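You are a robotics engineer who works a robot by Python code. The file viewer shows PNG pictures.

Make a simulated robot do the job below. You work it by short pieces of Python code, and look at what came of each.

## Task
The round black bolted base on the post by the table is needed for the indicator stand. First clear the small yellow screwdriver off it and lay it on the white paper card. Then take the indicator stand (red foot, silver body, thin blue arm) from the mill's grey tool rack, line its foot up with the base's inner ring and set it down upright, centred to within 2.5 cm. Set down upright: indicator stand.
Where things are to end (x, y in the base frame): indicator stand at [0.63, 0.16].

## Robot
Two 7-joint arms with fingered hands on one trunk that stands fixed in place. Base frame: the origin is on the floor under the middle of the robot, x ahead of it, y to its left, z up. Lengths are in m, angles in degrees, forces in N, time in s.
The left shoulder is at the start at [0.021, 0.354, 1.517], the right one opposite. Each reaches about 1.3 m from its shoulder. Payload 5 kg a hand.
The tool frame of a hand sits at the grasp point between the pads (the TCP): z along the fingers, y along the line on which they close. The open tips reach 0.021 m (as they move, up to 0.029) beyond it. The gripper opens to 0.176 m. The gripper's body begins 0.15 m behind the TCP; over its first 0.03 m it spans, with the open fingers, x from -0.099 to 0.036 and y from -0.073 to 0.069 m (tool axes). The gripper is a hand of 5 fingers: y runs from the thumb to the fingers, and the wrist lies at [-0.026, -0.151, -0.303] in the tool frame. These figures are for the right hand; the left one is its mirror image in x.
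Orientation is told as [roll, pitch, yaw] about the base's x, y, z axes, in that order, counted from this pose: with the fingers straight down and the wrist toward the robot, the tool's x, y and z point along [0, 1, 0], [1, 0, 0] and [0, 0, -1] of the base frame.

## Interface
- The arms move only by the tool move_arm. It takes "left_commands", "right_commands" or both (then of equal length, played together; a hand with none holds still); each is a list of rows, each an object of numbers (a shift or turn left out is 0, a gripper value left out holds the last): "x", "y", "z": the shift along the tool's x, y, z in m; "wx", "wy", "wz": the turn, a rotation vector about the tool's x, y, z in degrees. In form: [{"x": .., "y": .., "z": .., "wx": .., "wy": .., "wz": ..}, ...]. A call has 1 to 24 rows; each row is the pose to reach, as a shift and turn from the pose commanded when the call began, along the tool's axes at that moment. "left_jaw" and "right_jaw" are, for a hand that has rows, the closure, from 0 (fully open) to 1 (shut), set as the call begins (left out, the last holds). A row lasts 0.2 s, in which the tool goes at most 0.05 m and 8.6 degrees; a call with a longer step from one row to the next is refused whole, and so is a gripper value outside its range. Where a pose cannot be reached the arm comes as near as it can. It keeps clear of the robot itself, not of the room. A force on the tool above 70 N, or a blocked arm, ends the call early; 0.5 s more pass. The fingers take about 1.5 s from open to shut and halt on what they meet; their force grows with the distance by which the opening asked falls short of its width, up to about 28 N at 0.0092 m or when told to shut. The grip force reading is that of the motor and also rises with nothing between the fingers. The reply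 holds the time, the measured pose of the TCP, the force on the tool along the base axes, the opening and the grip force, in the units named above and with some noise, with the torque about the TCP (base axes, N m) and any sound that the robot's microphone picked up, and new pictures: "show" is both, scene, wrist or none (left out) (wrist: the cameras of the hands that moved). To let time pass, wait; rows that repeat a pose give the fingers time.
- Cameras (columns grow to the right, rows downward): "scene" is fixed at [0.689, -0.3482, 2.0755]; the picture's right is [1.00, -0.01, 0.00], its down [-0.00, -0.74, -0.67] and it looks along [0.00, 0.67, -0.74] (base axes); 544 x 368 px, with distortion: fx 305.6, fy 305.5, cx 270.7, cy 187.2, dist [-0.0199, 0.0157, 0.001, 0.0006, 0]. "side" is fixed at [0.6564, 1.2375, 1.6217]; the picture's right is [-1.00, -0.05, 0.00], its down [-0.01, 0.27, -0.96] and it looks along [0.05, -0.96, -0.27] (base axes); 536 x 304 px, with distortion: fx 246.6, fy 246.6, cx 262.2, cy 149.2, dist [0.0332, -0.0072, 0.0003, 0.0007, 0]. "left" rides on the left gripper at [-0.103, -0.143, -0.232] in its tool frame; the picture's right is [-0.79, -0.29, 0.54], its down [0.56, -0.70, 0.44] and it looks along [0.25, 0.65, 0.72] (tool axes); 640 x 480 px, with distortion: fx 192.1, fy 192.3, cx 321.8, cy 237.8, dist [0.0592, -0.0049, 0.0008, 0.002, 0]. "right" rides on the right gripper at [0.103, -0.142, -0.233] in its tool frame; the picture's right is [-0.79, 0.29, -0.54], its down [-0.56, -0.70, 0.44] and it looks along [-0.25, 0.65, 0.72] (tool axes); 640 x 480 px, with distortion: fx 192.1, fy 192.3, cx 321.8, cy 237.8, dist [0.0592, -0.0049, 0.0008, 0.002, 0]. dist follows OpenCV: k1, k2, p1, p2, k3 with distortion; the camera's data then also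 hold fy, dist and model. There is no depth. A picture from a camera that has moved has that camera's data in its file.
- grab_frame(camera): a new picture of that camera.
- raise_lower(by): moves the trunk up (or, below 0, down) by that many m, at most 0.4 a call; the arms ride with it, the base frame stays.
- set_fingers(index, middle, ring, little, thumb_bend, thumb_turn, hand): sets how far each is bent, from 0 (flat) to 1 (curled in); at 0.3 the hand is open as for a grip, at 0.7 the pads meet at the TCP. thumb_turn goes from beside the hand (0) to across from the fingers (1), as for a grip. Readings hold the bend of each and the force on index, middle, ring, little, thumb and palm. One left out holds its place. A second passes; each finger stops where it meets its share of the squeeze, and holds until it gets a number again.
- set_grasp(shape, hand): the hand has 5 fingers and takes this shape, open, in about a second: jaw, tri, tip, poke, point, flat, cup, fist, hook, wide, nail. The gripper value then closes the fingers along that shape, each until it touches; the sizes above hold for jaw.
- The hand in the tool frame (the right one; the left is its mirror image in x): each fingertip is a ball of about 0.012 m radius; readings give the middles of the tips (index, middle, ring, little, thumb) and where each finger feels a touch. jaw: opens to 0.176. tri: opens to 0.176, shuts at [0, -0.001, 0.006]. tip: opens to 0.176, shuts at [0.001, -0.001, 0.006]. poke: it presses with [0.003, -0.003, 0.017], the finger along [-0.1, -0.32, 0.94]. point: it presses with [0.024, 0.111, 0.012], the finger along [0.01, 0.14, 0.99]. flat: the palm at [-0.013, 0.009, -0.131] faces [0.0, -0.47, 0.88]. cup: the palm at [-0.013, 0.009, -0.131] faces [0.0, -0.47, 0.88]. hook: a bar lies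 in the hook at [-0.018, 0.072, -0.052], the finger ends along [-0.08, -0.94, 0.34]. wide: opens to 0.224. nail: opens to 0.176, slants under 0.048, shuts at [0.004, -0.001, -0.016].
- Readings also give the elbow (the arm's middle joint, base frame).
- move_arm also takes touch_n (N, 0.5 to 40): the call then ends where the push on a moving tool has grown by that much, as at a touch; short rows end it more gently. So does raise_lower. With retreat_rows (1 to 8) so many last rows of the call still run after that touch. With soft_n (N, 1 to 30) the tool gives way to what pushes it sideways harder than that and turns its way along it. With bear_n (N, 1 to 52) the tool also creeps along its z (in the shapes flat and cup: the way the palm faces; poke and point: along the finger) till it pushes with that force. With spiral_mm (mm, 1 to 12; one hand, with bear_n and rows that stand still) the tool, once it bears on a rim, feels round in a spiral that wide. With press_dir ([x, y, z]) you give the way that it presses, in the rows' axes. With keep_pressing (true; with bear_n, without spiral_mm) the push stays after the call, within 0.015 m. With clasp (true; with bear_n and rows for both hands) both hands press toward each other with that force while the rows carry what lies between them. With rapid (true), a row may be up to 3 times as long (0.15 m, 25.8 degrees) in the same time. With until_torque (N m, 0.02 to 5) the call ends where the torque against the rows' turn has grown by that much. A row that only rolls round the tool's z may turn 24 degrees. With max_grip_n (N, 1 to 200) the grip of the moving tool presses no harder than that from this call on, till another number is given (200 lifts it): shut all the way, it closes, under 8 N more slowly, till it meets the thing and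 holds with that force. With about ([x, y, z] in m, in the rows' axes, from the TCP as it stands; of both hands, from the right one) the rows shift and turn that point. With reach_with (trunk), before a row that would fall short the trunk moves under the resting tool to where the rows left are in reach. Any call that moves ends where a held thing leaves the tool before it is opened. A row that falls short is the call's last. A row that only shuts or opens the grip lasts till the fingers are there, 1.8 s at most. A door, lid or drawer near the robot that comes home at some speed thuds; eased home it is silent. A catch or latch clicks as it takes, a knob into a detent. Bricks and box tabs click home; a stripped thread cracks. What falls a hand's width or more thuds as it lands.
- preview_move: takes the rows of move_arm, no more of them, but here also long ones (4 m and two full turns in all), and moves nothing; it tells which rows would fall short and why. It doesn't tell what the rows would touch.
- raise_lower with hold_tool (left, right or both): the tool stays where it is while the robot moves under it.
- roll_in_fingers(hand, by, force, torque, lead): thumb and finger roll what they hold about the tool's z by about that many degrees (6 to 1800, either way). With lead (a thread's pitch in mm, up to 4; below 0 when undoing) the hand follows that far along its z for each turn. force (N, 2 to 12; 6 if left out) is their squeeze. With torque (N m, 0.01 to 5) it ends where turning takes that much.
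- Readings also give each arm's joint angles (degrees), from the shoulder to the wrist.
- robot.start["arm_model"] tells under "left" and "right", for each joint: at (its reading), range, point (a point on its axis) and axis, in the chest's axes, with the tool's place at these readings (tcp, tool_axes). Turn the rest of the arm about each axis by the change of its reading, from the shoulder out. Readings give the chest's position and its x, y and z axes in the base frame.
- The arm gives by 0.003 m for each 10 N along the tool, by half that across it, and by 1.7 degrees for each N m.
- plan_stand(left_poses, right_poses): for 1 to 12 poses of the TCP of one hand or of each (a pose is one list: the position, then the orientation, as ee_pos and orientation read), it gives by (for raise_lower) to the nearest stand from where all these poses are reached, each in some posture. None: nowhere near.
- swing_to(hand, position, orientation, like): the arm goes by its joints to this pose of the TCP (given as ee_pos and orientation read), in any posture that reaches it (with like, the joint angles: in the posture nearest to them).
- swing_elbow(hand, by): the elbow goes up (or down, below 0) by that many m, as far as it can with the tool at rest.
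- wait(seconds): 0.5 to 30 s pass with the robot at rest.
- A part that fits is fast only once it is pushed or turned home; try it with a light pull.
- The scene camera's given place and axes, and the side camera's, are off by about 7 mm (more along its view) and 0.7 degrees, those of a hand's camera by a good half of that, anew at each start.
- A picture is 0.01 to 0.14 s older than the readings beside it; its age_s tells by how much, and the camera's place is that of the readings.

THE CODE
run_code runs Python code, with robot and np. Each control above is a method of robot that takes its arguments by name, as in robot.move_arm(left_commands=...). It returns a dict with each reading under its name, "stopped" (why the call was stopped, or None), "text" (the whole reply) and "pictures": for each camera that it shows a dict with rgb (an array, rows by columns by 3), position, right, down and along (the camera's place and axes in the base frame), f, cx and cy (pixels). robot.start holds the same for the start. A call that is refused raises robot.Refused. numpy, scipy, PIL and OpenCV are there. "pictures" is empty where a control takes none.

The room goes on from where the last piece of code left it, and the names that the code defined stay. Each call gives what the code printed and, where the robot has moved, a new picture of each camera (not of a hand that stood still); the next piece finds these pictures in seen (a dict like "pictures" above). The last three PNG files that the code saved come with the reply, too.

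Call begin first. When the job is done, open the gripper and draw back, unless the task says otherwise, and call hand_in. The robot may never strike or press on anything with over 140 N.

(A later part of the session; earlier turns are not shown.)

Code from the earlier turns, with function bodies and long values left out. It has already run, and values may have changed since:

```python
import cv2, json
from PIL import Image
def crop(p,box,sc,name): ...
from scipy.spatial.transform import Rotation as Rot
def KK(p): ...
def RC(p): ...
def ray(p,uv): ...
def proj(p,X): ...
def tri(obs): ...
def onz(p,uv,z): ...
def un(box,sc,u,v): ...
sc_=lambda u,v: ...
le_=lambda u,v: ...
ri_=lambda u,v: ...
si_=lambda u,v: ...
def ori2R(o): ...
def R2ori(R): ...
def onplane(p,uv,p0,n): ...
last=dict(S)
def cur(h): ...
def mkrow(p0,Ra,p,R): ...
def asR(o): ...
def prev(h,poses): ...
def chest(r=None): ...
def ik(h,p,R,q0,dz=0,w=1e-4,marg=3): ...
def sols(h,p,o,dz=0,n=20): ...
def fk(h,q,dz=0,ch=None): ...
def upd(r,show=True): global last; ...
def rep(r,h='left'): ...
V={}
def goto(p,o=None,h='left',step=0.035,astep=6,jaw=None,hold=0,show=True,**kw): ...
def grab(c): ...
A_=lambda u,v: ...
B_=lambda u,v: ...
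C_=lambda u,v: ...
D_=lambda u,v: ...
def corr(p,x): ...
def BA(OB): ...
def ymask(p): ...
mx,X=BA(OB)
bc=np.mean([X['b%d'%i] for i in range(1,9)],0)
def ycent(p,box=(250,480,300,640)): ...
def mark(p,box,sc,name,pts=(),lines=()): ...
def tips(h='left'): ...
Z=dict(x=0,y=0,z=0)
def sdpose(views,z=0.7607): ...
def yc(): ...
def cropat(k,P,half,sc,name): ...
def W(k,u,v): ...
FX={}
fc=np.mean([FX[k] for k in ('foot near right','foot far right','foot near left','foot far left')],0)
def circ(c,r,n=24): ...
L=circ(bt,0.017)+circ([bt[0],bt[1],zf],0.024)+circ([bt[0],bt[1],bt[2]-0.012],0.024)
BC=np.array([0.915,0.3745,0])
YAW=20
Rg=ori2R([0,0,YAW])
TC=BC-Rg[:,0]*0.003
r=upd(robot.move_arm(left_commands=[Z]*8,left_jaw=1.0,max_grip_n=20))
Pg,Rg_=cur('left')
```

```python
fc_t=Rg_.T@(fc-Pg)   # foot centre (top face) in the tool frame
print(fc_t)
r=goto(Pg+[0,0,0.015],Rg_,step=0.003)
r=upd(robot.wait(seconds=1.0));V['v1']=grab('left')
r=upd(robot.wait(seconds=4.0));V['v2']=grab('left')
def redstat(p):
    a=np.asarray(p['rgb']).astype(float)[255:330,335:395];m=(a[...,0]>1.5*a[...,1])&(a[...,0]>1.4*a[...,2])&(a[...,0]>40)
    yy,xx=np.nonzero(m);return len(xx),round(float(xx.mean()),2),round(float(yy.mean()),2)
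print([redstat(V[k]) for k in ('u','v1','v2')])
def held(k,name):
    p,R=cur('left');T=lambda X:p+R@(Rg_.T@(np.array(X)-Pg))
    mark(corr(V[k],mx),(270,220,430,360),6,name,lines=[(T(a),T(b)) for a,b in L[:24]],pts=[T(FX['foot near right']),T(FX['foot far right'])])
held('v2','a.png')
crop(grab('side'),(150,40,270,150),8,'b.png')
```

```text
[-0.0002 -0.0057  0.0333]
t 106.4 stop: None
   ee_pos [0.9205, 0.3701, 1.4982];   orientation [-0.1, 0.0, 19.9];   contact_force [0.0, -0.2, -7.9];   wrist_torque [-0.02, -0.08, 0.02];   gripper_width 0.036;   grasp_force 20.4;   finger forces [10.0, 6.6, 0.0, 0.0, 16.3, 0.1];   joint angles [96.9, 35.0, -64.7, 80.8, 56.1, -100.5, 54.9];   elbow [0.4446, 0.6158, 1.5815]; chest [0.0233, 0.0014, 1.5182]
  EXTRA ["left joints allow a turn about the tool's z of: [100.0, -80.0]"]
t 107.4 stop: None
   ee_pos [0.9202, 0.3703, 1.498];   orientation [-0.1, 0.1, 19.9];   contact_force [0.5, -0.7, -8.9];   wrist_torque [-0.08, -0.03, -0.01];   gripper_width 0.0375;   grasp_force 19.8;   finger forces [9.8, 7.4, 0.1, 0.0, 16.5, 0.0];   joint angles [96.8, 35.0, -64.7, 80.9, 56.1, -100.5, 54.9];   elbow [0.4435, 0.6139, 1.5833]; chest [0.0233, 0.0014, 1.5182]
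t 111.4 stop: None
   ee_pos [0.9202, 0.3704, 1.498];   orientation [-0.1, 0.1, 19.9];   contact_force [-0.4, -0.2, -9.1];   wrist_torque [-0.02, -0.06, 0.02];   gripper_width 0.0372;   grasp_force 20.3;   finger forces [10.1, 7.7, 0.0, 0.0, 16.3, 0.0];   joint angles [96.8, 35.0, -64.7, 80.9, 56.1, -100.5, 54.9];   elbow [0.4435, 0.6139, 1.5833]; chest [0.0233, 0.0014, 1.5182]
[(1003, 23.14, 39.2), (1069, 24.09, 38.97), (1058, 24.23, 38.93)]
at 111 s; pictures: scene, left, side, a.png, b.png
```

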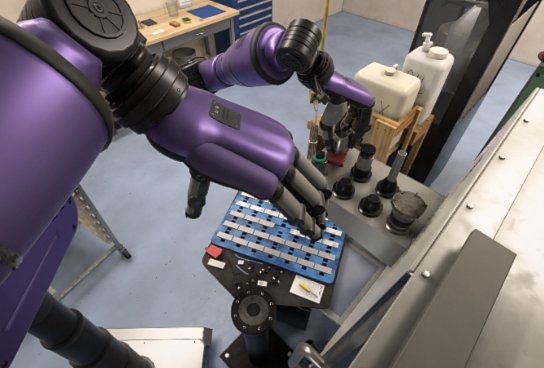

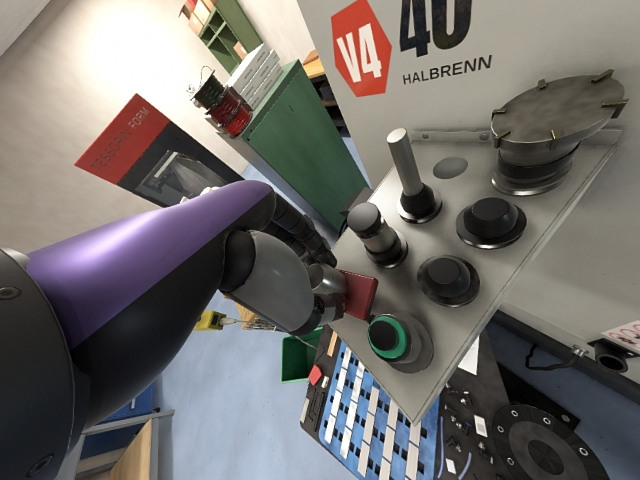

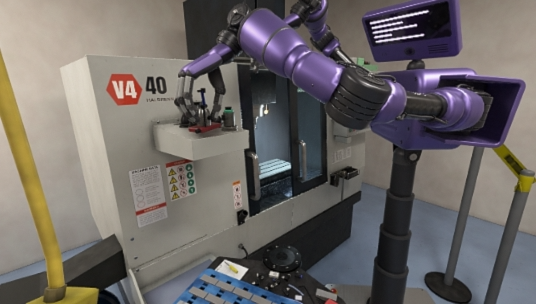

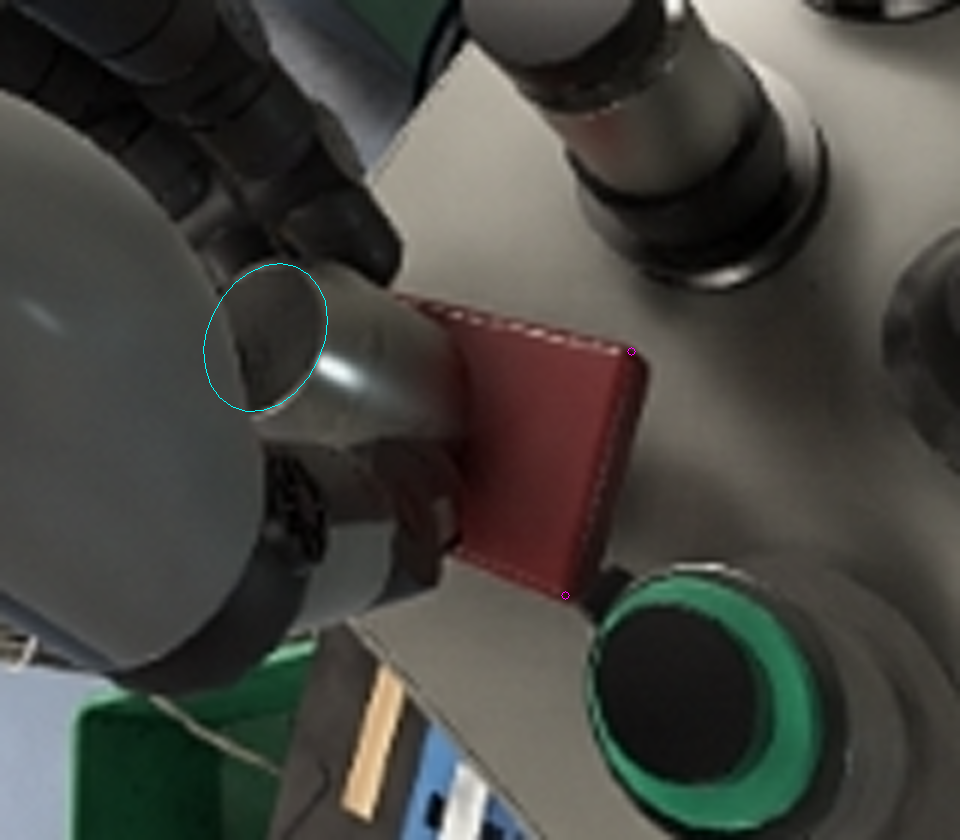

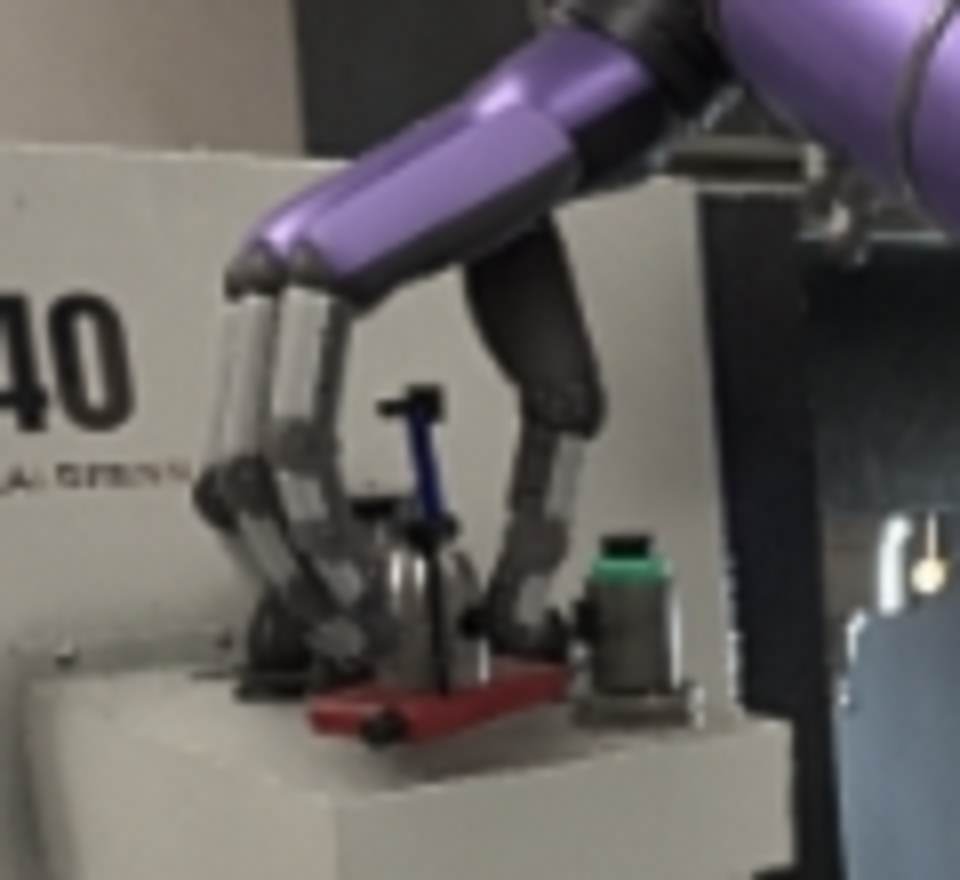

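```python
r=upd(robot.move_arm(left_commands=[Z]*5,left_jaw=1.0,max_grip_n=27))
r=upd(robot.wait(seconds=2.0));V['v3']=grab('left')
print([redstat(V[k]) for k in ('u','v1','v2','v3')],last['left_fingertips'])
held('v3','a.png')
O=[0,0,20]
path=[([0.92,0.375,1.515],O),([0.80,0.52,1.515],O),([0.70,0.52,1.45],[0,0,15]),([0.66,0.46,1.20],[0,0,10]),([0.63,0.32,0.95],[0,0,15]),([0.63,0.16,0.87],O),([0.63,0.16,0.79],O)]
r=prev('left',path)
q=np.array(last['left_joint angles'])
for p,o in path:
    q,e=ik('left',np.array(p),ori2R(o),q,w=1e-3);print(p,np.round(q),round(e,4),fk('left',q)[2][3])
```

```text
t 112.5 stop: None
   ee_pos [0.9202, 0.3704, 1.498];   orientation [-0.1, 0.1, 19.9];   contact_force [0.2, 0.1, -9.1];   wrist_torque [0.0, -0.04, 0.0];   gripper_width 0.0366;   grasp_force 26.7;   finger forces [14.6, 11.4, 0.1, 0.0, 22.5, 0.0];   joint angles [96.8, 35.0, -64.7, 80.9, 56.1, -100.5, 54.9];   elbow [0.4435, 0.6139, 1.5833]; chest [0.0233, 0.0014, 1.5182]
  EXTRA ["left joints allow a turn about the tool's z of: [100.0, -80.0]"]
t 114.5 stop: None
   ee_pos [0.9202, 0.3704, 1.498];   orientation [-0.1, 0.1, 19.9];   contact_force [0.8, -0.1, -9.0];   wrist_torque [-0.06, -0.04, -0.01];   gripper_width 0.0363;   grasp_force 27.3;   finger forces [14.1, 12.3, 0.0, 0.0, 23.1, 0.1];   joint angles [96.8, 35.0, -64.7, 80.9, 56.1, -100.5, 54.9];   elbow [0.4435, 0.612, 1.5824]; chest [0.0233, 0.0014, 1.5182]
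[(1003, 23.14, 39.2), (1069, 24.09, 38.97), (1058, 24.23, 38.93), (1068, 24.31, 38.75)] [[-0.0096, 0.0285, 0.007], [0.0192, 0.0297, 0.0061], [0.0476, 0.0228, 0.0008], [0.0751, 0.027, -0.0211], [-0.0002, -0.0334, 0.0051]]
every row is in reach
left fingertips at the last pose, as now bent (base frame): [[0.659, 0.163, 0.781], [0.65, 0.191, 0.781], [0.634, 0.216, 0.787], [0.628, 0.243, 0.809], [0.596, 0.151, 0.783]]
[0.92, 0.375, 1.515] [  98.   35.  -64.   79.   56. -101.   54.] 0.0 [0.4453 0.611  1.5928]
[0.8, 0.52, 1.515] [  96.   54.  -60.   97.   64. -103.   52.] 0.0 [0.3348 0.7427 1.5663]
[0.7, 0.52, 1.45] [ 90.  67. -58. 115.  70. -99.  56.] 0.0 [0.2471 0.8017 1.5359]
[0.66, 0.46, 1.2] [ 71.  72. -69. 130.  52. -80.  68.] 0.0 [0.1998 0.8204 1.4689]
[0.63, 0.32, 0.95] [ 52.  53. -81. 125.  21. -84.  91.] 0.0 [0.2858 0.7304 1.3186]
[0.63, 0.16, 0.87] [ 48.  31. -85. 112.  13. -94. 100.] 0.0 [0.356  0.5808 1.2223]
[0.63, 0.16, 0.79] [ 45.  29. -88. 104.   9. -87. 102.] 0.0 [0.3407 0.5678 1.1969]
at 115 s; pictures: scene, side, a.png
```

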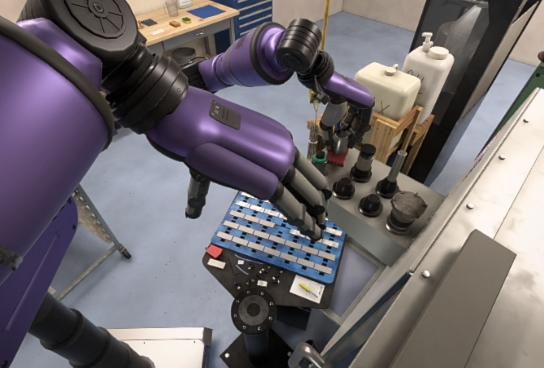

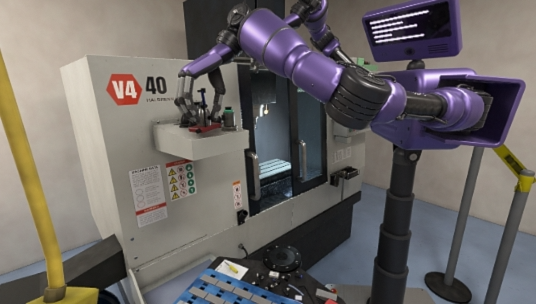

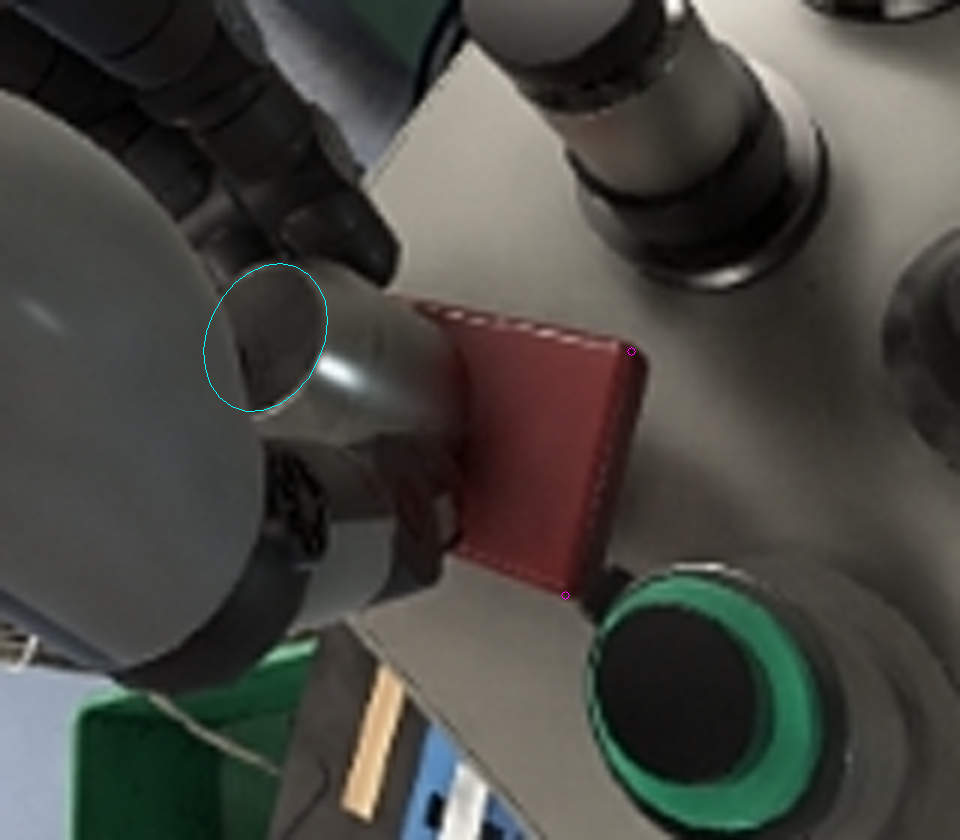

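```python
def smooth(p,o,n,hold=0,**kw):
    p0,Ra=cur('left');p=np.array(p,float);R=asR(o);w=Rot.from_matrix(Ra.T@R).as_rotvec()
    ss=(1-np.cos(np.pi*np.arange(1,n+1)/n))/2
    rows=[mkrow(p0,Ra,p0+(p-p0)*s,Ra@Rot.from_rotvec(w*s).as_matrix()) for s in ss];rows+=[rows[-1]]*hold
    r=robot.move_arm(left_commands=rows,**kw);upd(r,False)
    print(r['stopped'],r['left_ee_pos'],r['left_orientation'],r['left_contact_force'],r['left_gripper_width'],r['left_finger forces'],redstat(grab('left')))
    assert not r['stopped']
    return r
smooth([0.918,0.41,1.515],O,8)
smooth([0.78,0.54,1.515],O,16)
smooth([0.68,0.50,1.36],[0,0,15],16)
V['w']=grab('left');held('w','a.png')
```

```text
None [0.9166, 0.412, 1.5149] [-0.1, 0.0, 20.0] [1.1, -0.9, -8.9] 0.0361 [14.2, 12.4, 0.1, 0.1, 23.3, 0.0] (1146, 24.1, 39.07)
None [0.779, 0.539, 1.5142] [0.4, 0.2, 20.0] [0.8, -0.3, -8.7] 0.0359 [14.1, 12.4, 0.0, 0.0, 23.4, 0.1] (1167, 23.76, 39.33)
None [0.6814, 0.4992, 1.3606] [0.0, -0.1, 14.9] [1.4, 0.5, -7.6] 0.0329 [13.6, 10.0, 0.0, 0.0, 22.5, 0.1] (1098, 24.35, 38.31)
at 124 s; pictures: scene, left, side, a.png
```

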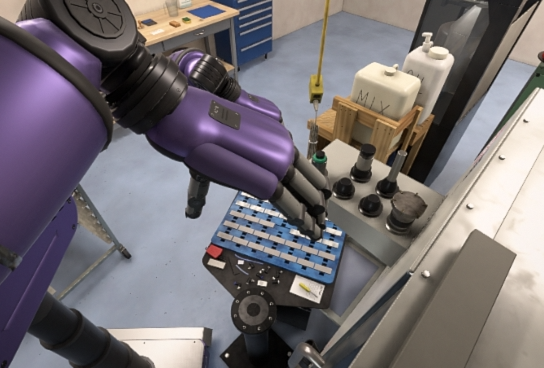

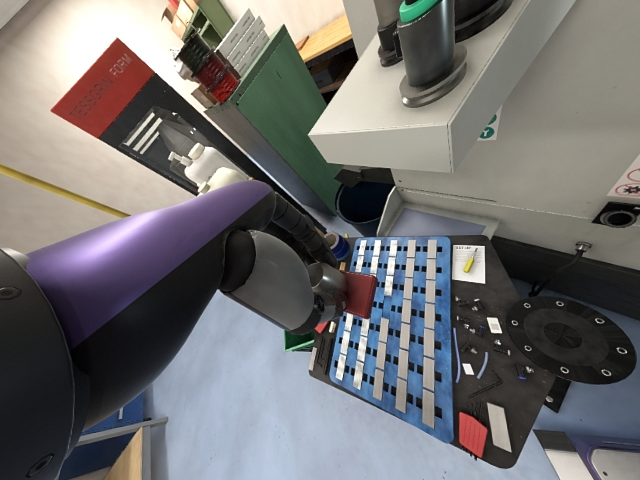

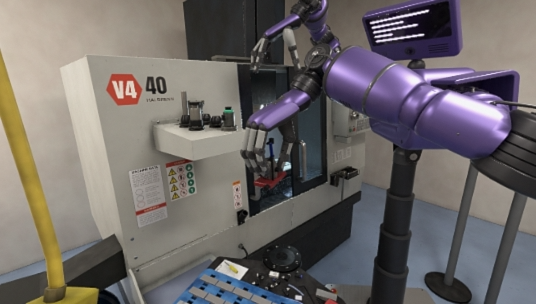

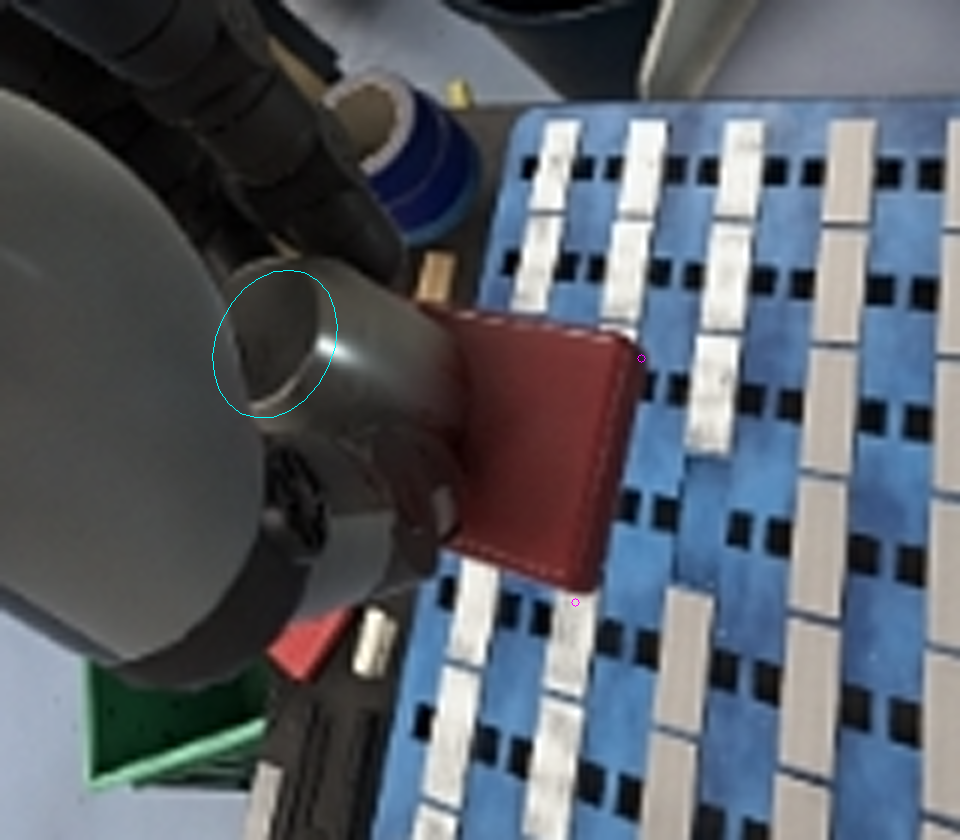

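```python
def fing(r): print([l for l in r['text'].split('\n') if 'left' in l and ('touch' in l or 'tips' in l or 'bend' in l or 'width' in l or 'force' in l)])
fing(last)
r=upd(robot.wait(seconds=0.5),False);fing(r);print(redstat(grab('left')))
V['w2']=grab('left')
a=np.hstack([cv2.resize(np.asarray(V[k]['rgb'])[235:335,290:390],None,fx=6,fy=6,interpolation=cv2.INTER_CUBIC) for k in ('v3','w2')])
Image.fromarray(np.clip(255*(a/255.)**0.6,0,255).astype(np.uint8)).save('a.png')
crop(grab('side'),(220,100,320,200),9,'b.png')
```

```text
['left_contact_force: [1.4, 0.5, -7.6]', 'left_gripper_width: 0.0329', 'left_grasp_force: 27.0', 'left_bend: [0.62, 0.61, 0.66, 0.66, 0.61, 1.0]', 'left_finger forces: [13.6, 10.0, 0.0, 0.0, 22.5, 0.1]', 'left_fingertips: [[-0.0107, 0.0303, 0.0064], [0.0203, 0.0312, 0.0079], [0.0476, 0.0228, 0.0008], [0.0759, 0.0258, -0.0214], [-0.0013, -0.0321, 0.0048]]', 'left_touch: [[-0.0066, 0.0216, 0.0076], [0.0153, 0.0216, 0.0081], -, -, [0.0004, -0.0222, 0.0055]]']
['left_contact_force: [0.6, 0.2, -9.4]', 'left_mean force: [0.34, -0.07, -8.81]', 'left_gripper_width: 0.0329', 'left_grasp_force: 27.7', 'left_bend: [0.62, 0.61, 0.66, 0.66, 0.61, 1.0]', 'left_finger forces: [13.5, 10.0, 0.1, 0.0, 22.5, 0.1]', 'left_fingertips: [[-0.0107, 0.0303, 0.0064], [0.0203, 0.0312, 0.0079], [0.0476, 0.0228, 0.0008], [0.0759, 0.0258, -0.0214], [-0.0013, -0.0321, 0.0048]]', 'left_touch: [[-0.0058, 0.0219, 0.0071], [0.0157, 0.0224, 0.0089], -, -, [0.0002, -0.0223, 0.0065]]']
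(1128, 24.0, 38.25)
at 124 s; pictures: scene, side, a.png, b.png
```

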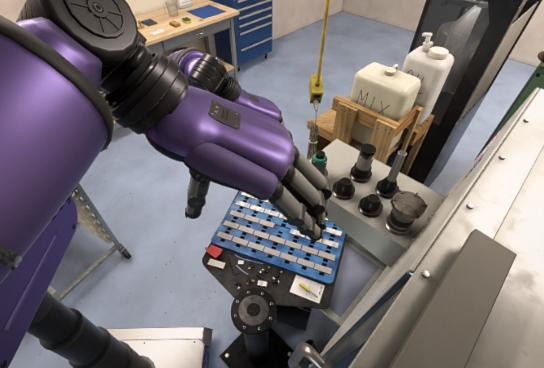

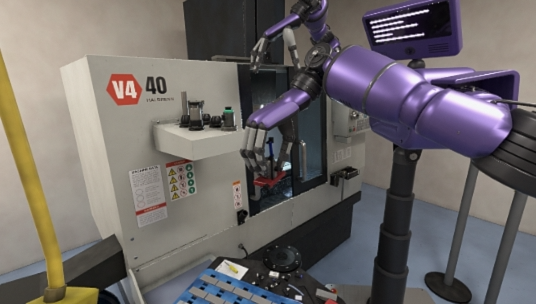

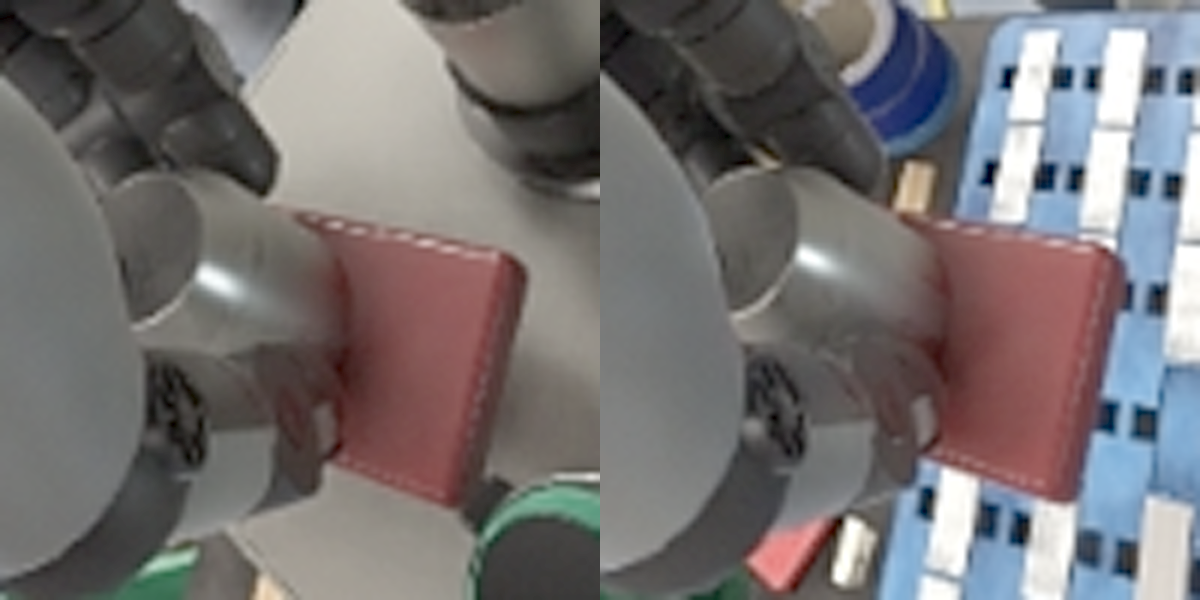

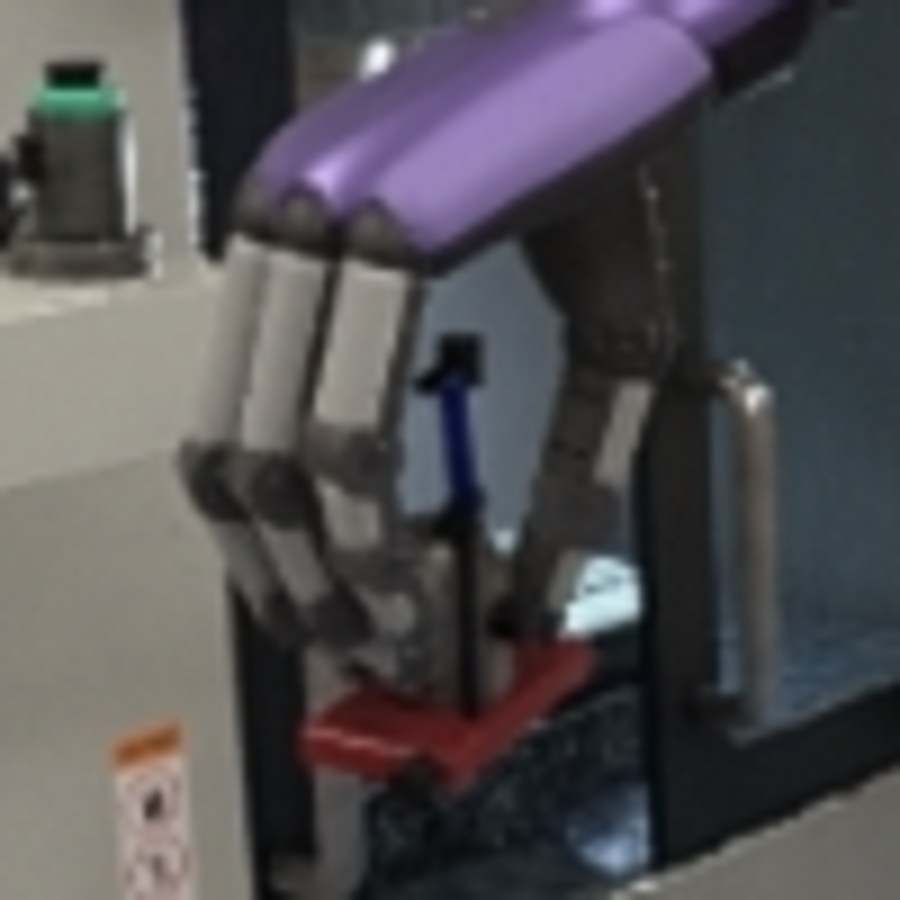

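```python
smooth([0.64,0.40,1.05],[0,0,12],22);fing(last)
smooth([0.632,0.25,0.90],[0,0,18],16)
smooth([0.632,0.160,0.85],O,12,hold=2);fing(last)
V['x']=grab('left')
p,R=cur('left');T=lambda X:p+R@(Rg_.T@(np.array(X)-Pg))
mark(corr(V['x'],mx),(280,210,460,380),6,'a.png',lines=circ(bc,0.082,32),pts=[T(FX['foot near right']),T(FX['foot far right']),bc])
crop(grab('side'),(230,190,330,290),9,'b.png')
crop(grab('scene'),(205,255,305,355),9,'c.png')
```

```text
None [0.6426, 0.4018, 1.0488] [-0.3, -0.1, 12.0] [-0.8, 0.2, -9.3] 0.0329 [13.5, 10.3, 0.0, 0.0, 22.0, 0.1] (863, 27.48, 39.6)
['left_contact_force: [-0.8, 0.2, -9.3]', 'left_gripper_width: 0.0329', 'left_grasp_force: 26.7', 'left_bend: [0.62, 0.61, 0.66, 0.66, 0.61, 1.0]', 'left_finger forces: [13.5, 10.3, 0.0, 0.0, 22.0, 0.1]', 'left_fingertips: [[-0.0106, 0.0287, 0.0078], [0.0203, 0.0312, 0.0079], [0.0476, 0.0228, 0.0008], [0.0759, 0.0258, -0.0214], [-0.0013, -0.0321, 0.0048]]', 'left_touch: [[-0.0065, 0.0224, 0.007], [0.0169, 0.0224, 0.0084], -, -, [0.0007, -0.0217, 0.0058]]']
None [0.6324, 0.2488, 0.8999] [0.3, 0.0, 18.1] [0.6, -0.1, -8.3] 0.0329 [13.5, 10.3, 0.0, 0.1, 21.9, 0.1] (884, 28.4, 39.16)
None [0.6319, 0.1614, 0.8497] [-0.1, -0.4, 19.9] [0.3, 0.0, -8.3] 0.0329 [13.4, 10.6, 0.1, 0.0, 22.0, 0.0] (870, 28.4, 39.08)
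['left_contact_force: [0.3, 0.0, -8.3]', 'left_mean force: [-0.29, -0.1, -9.31]', 'left_gripper_width: 0.0329', 'left_grasp_force: 26.6', 'left_bend: [0.62, 0.61, 0.66, 0.66, 0.61, 1.0]', 'left_finger forces: [13.4, 10.6, 0.1, 0.0, 22.0, 0.0]', 'left_fingertips: [[-0.0106, 0.0287, 0.0078], [0.0203, 0.0312, 0.0079], [0.0476, 0.0228, 0.0008], [0.0759, 0.0258, -0.0214], [-0.0013, -0.0321, 0.0048]]', 'left_touch: [[-0.0068, 0.0226, 0.0066], [0.0169, 0.023, 0.008], -, -, [0.0005, -0.0223, 0.0058]]']
at 137 s; pictures: scene, left, side, a.png, b.png, c.png
```

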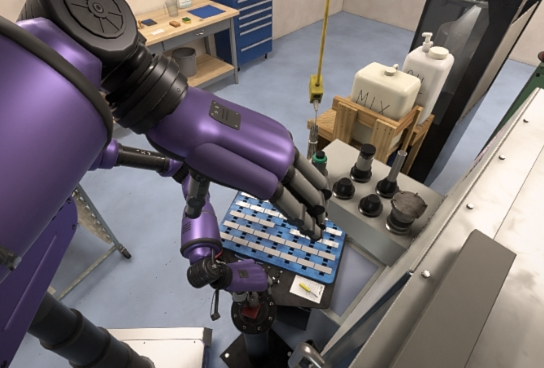

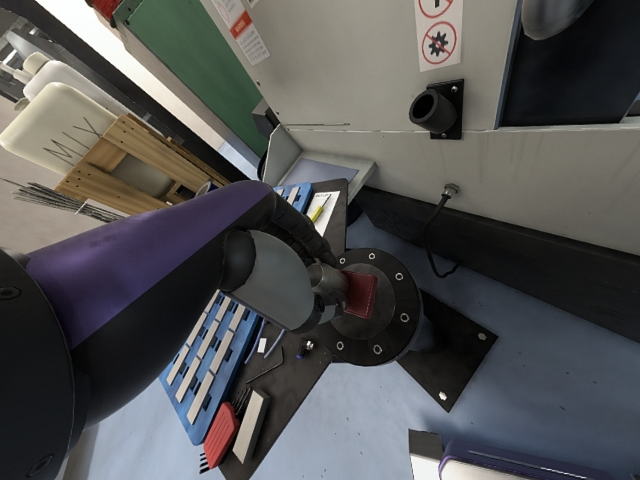

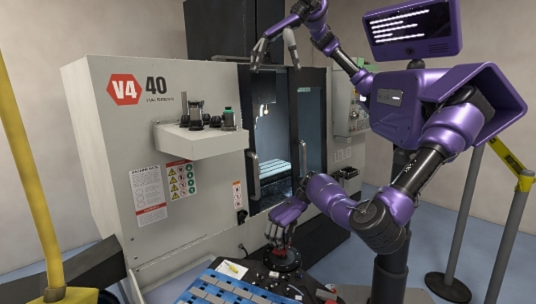

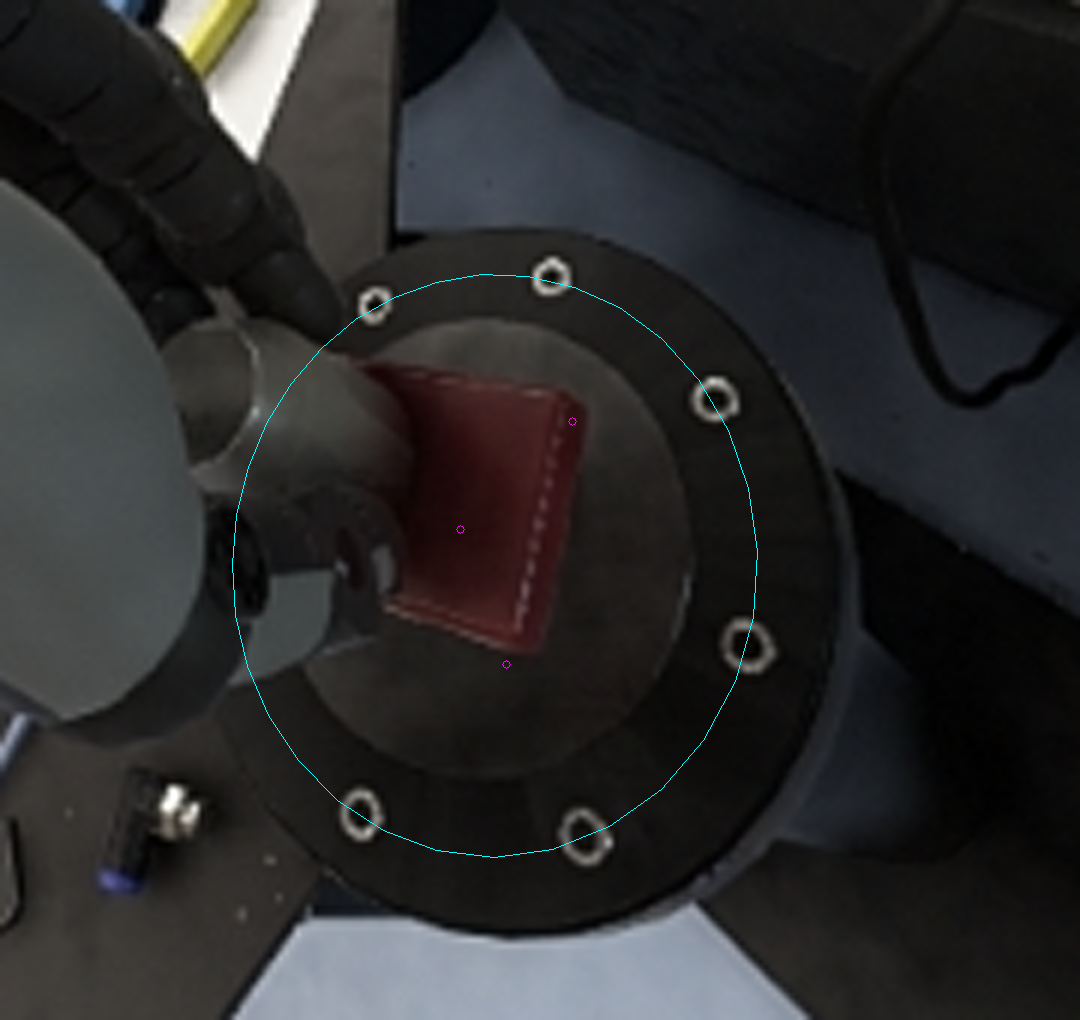

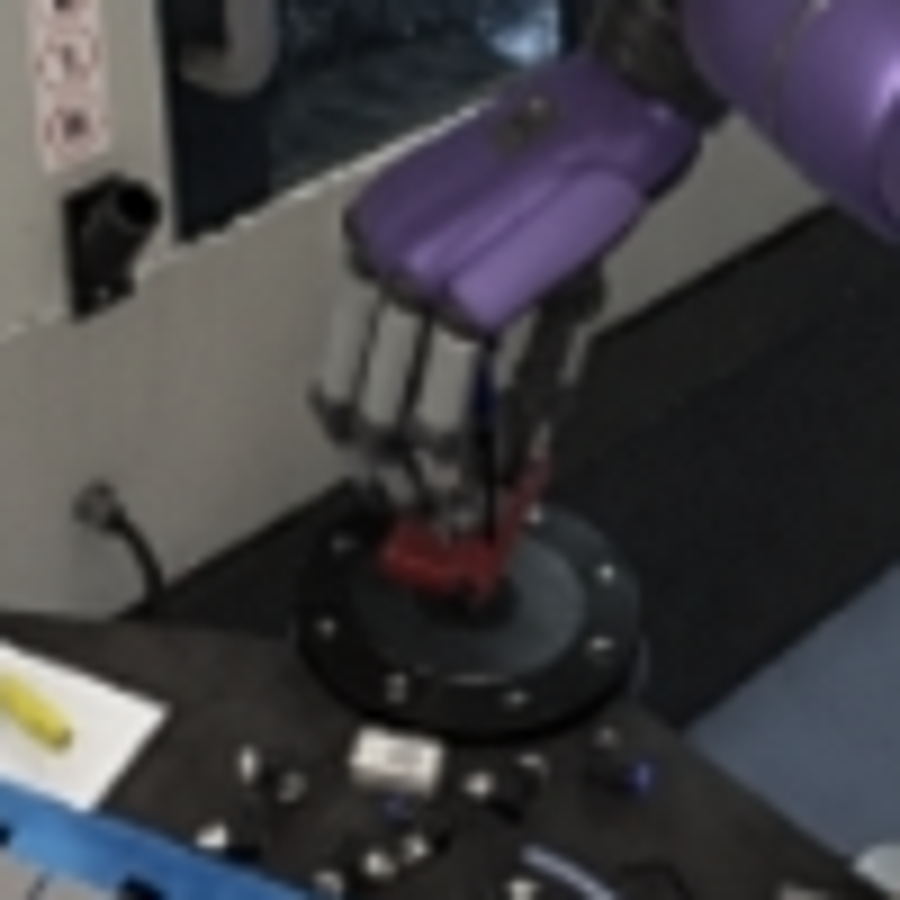

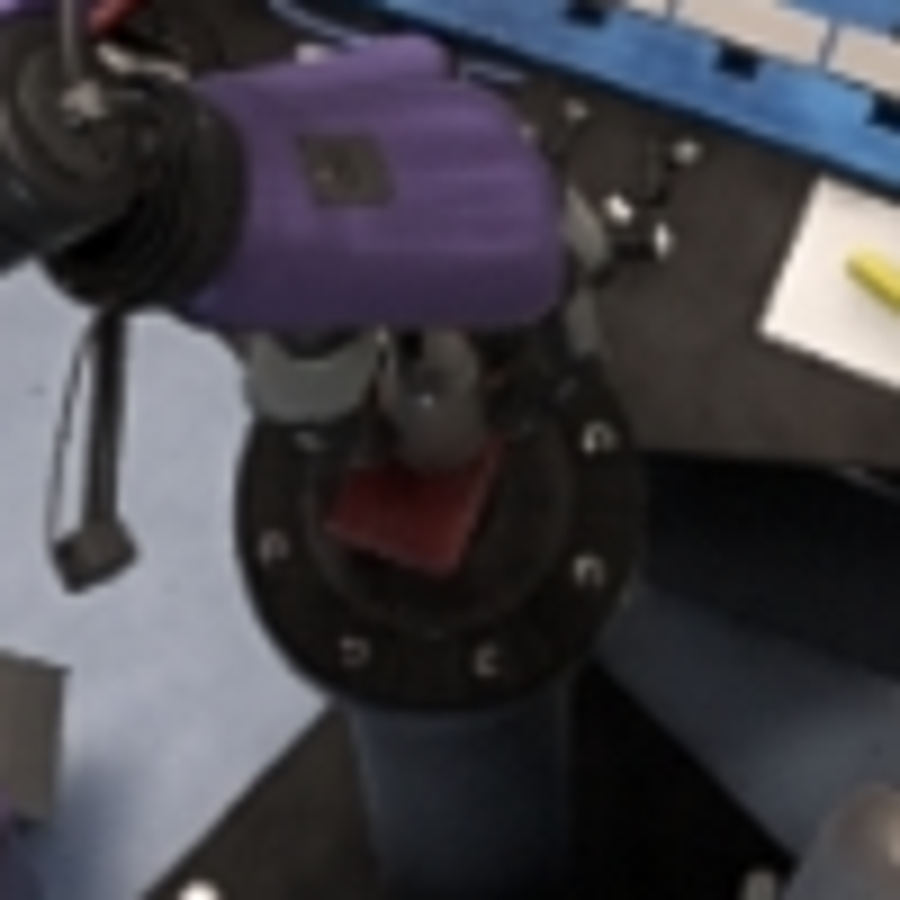

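```python
O2=[3,0,20]
smooth([0.6315,0.1595,0.812],O2,8,hold=2)
crop(grab('side'),(230,190,330,290),9,'b.png')
r=goto([0.6315,0.1595,0.790],O2,step=0.0015,touch_n=7)
r=upd(robot.wait(seconds=0.6),False);fing(r);print(r['left_ee_pos'],r['left_wrist_torque'])
V['y']=grab('left')
mark(corr(V['y'],mx),(280,210,460,380),6,'a.png',lines=circ(bc,0.082,32),pts=[bc])
crop(grab('scene'),(205,255,305,355),9,'c.png')
```

```text
None [0.6307, 0.1581, 0.8124] [3.0, 0.4, 20.1] [0.4, -0.3, -9.0] 0.0329 [13.6, 10.5, 0.0, 0.0, 21.9, 0.0] (709, 28.92, 39.35)
t 141.7 stop: stopped in row 12 (left hand): the force on the tool changed by as much as was asked; the commanded pose now lies on the row's line, as far along as the tool got
   ee_pos [0.6342, 0.1603, 0.8008];   orientation [2.9, -0.6, 20.0];   contact_force [1.2, 0.0, -6.8];   wrist_torque [0.04, -0.15, 0.01];   gripper_width 0.0328;   grasp_force 26.9;   finger forces [14.4, 10.1, 0.1, 0.0, 22.4, 0.0];   joint angles [45.5, 27.8, -87.3, 103.6, 9.6, -90.6, 99.6];   elbow [0.348, 0.5544, 1.1969]; chest [0.0228, -0.0008, 1.5204]
  EXTRA ["left joints allow a turn about the tool's z of: [80.0, -90.0]", "stopped in row 12 (left hand): the force on the tool changed by as much as was asked; the commanded pose now lies on the row's line, as far along as the tool got"]
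['left_contact_force: [0.3, -0.1, -6.7]', 'left_mean force: [-0.09, 0.3, -6.59]', 'left_gripper_width: 0.0328', 'left_grasp_force: 26.5', 'left_bend: [0.62, 0.61, 0.66, 0.66, 0.61, 1.0]', 'left_finger forces: [14.3, 10.6, 0.1, 0.1, 22.6, 0.0]', 'left_fingertips: [[-0.0106, 0.0287, 0.0078], [0.0203, 0.0312, 0.0079], [0.0476, 0.0228, 0.0008], [0.0759, 0.0258, -0.0214], [-0.0013, -0.0321, 0.0048]]', 'left_touch: [[-0.0077, 0.0214, 0.0071], [0.0161, 0.0212, 0.0087], -, -, [0.0, -0.0219, 0.0056]]']
[0.6337, 0.1586, 0.8001] [0.03, -0.15, 0.01]
at 142 s; pictures: scene, left, side, b.png, a.png, c.png
```

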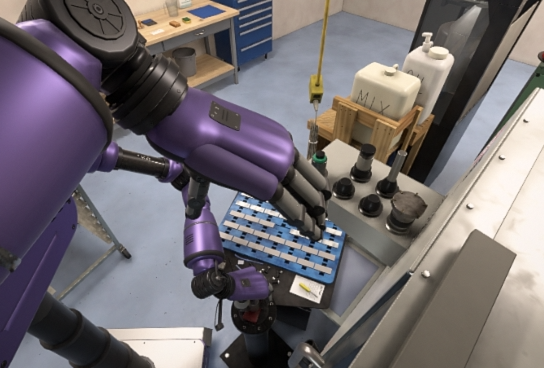

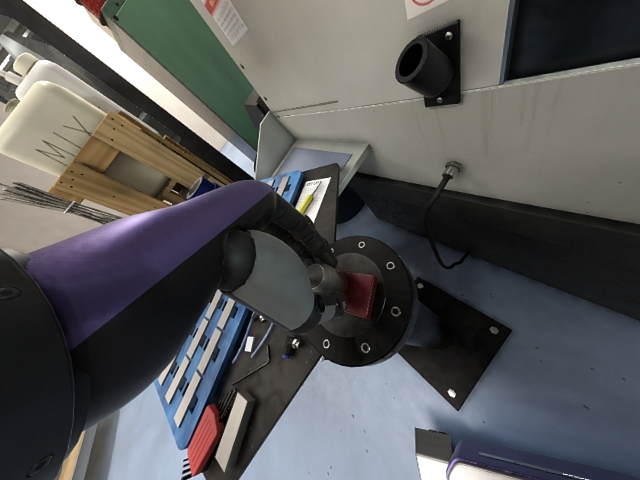

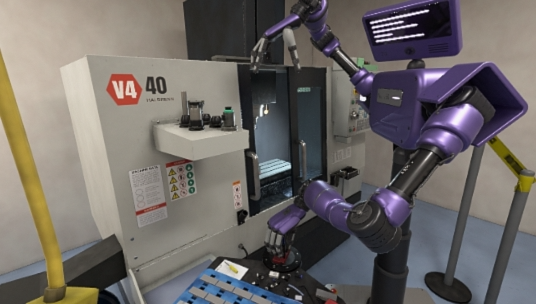

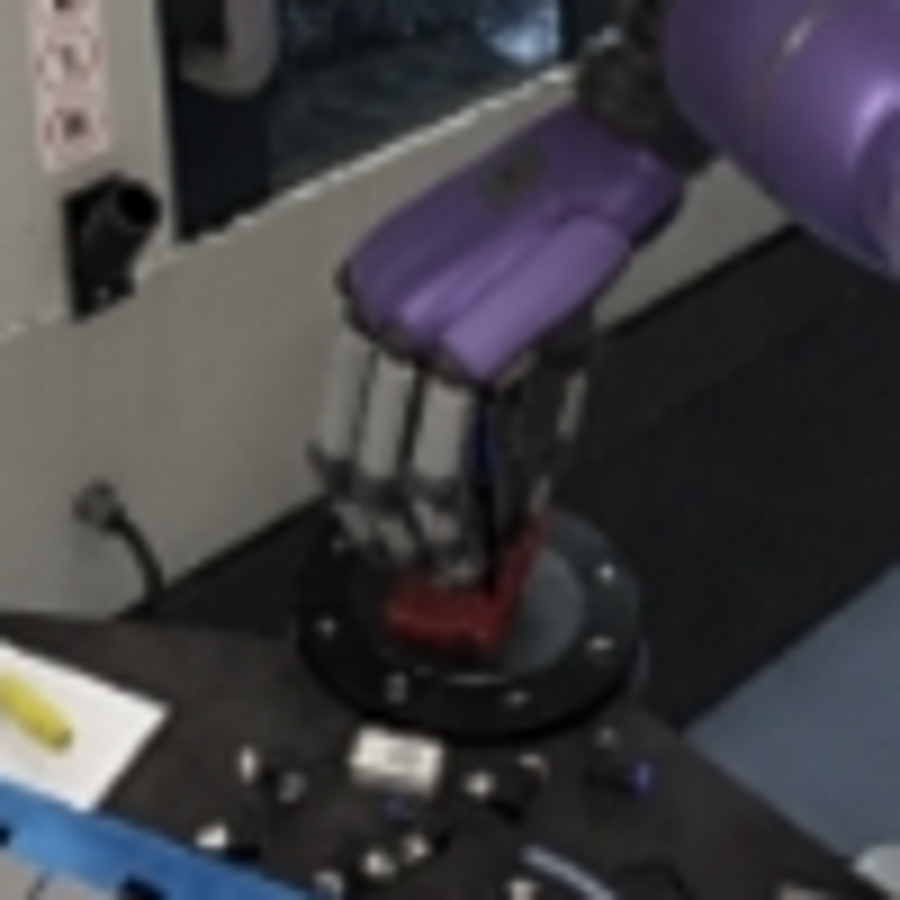

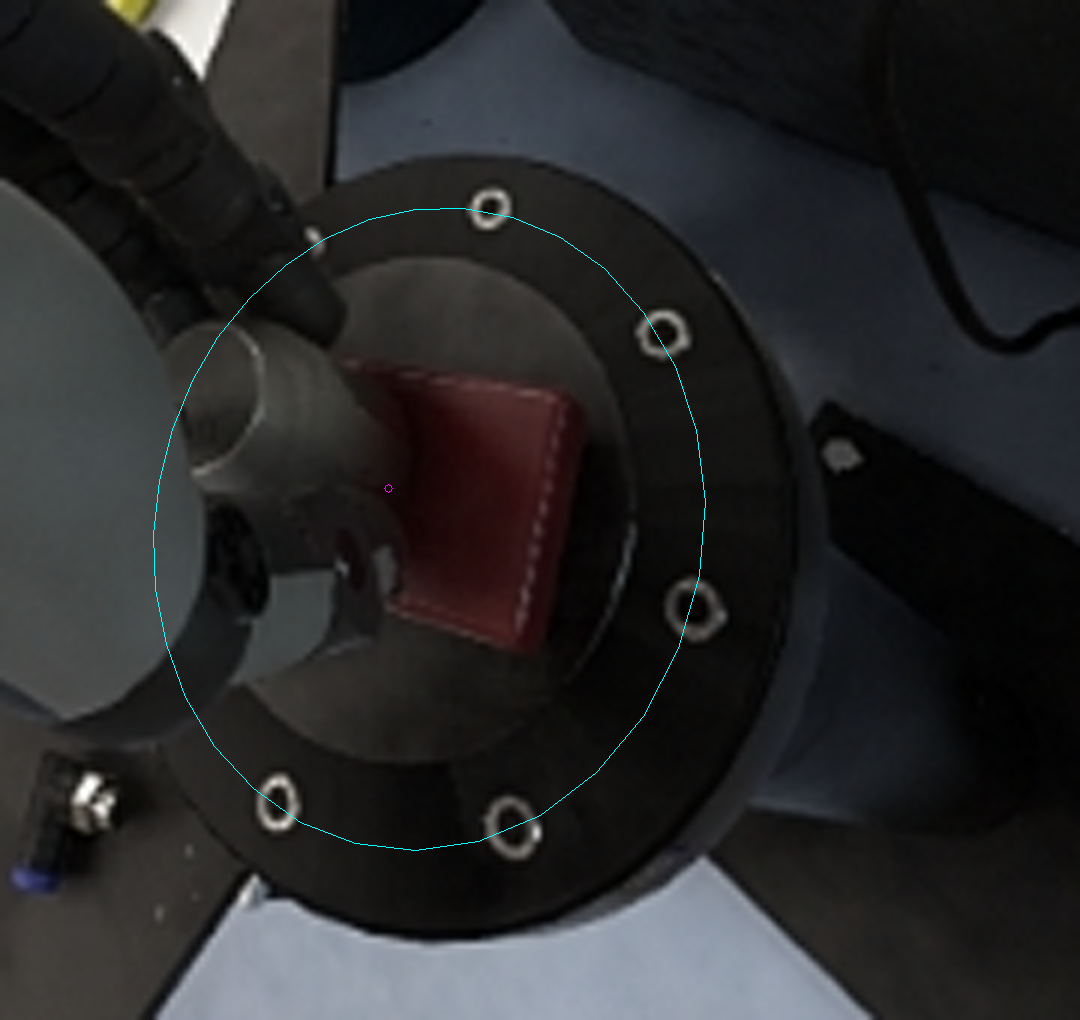

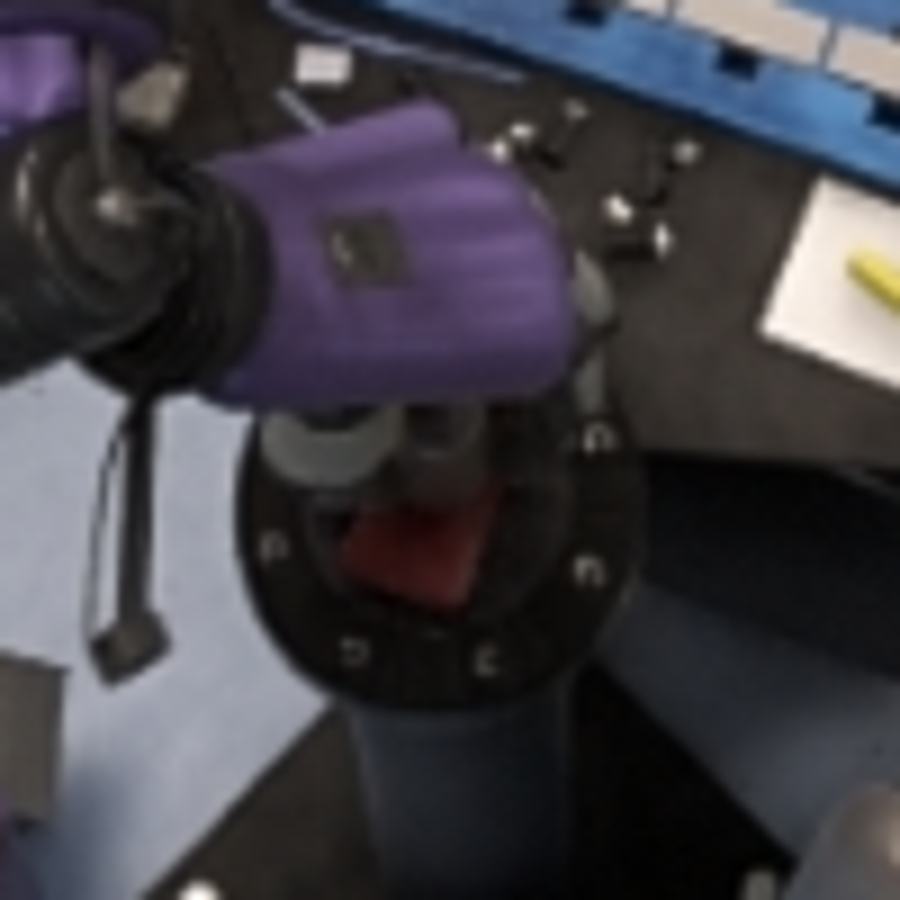

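```python
for i in range(7):
    r=upd(robot.move_arm(left_commands=[dict(z=0.0006),dict(z=0.0012),dict(z=0.0012),dict(z=0.0012),dict(z=0.0012)]),False)
    print(r['left_ee_pos'],r['left_orientation'],r.get('left_mean force'),r['left_wrist_torque'],r['left_finger forces'])
    if r['left_mean force'][2]>-0.5: break
V['y']=grab('left')
mark(corr(V['y'],mx),(280,210,460,380),6,'a.png',lines=circ(bc,0.082,32),pts=[bc])
crop(grab('side'),(230,190,330,290),9,'b.png')
```

```text
[0.6311, 0.1587, 0.7999] [3.0, -0.4, 20.0] [-0.72, -1.22, -2.88] [0.09, -0.22, -0.02] [13.8, 10.5, 0.0, 0.0, 23.2, 0.0]
[0.6315, 0.159, 0.7994] [3.0, -0.5, 20.1] [-1.18, 0.07, 0.96] [0.08, -0.3, 0.02] [14.4, 10.9, 0.1, 0.0, 23.9, 0.0]
at 145 s; pictures: scene, side, a.png, b.png
```

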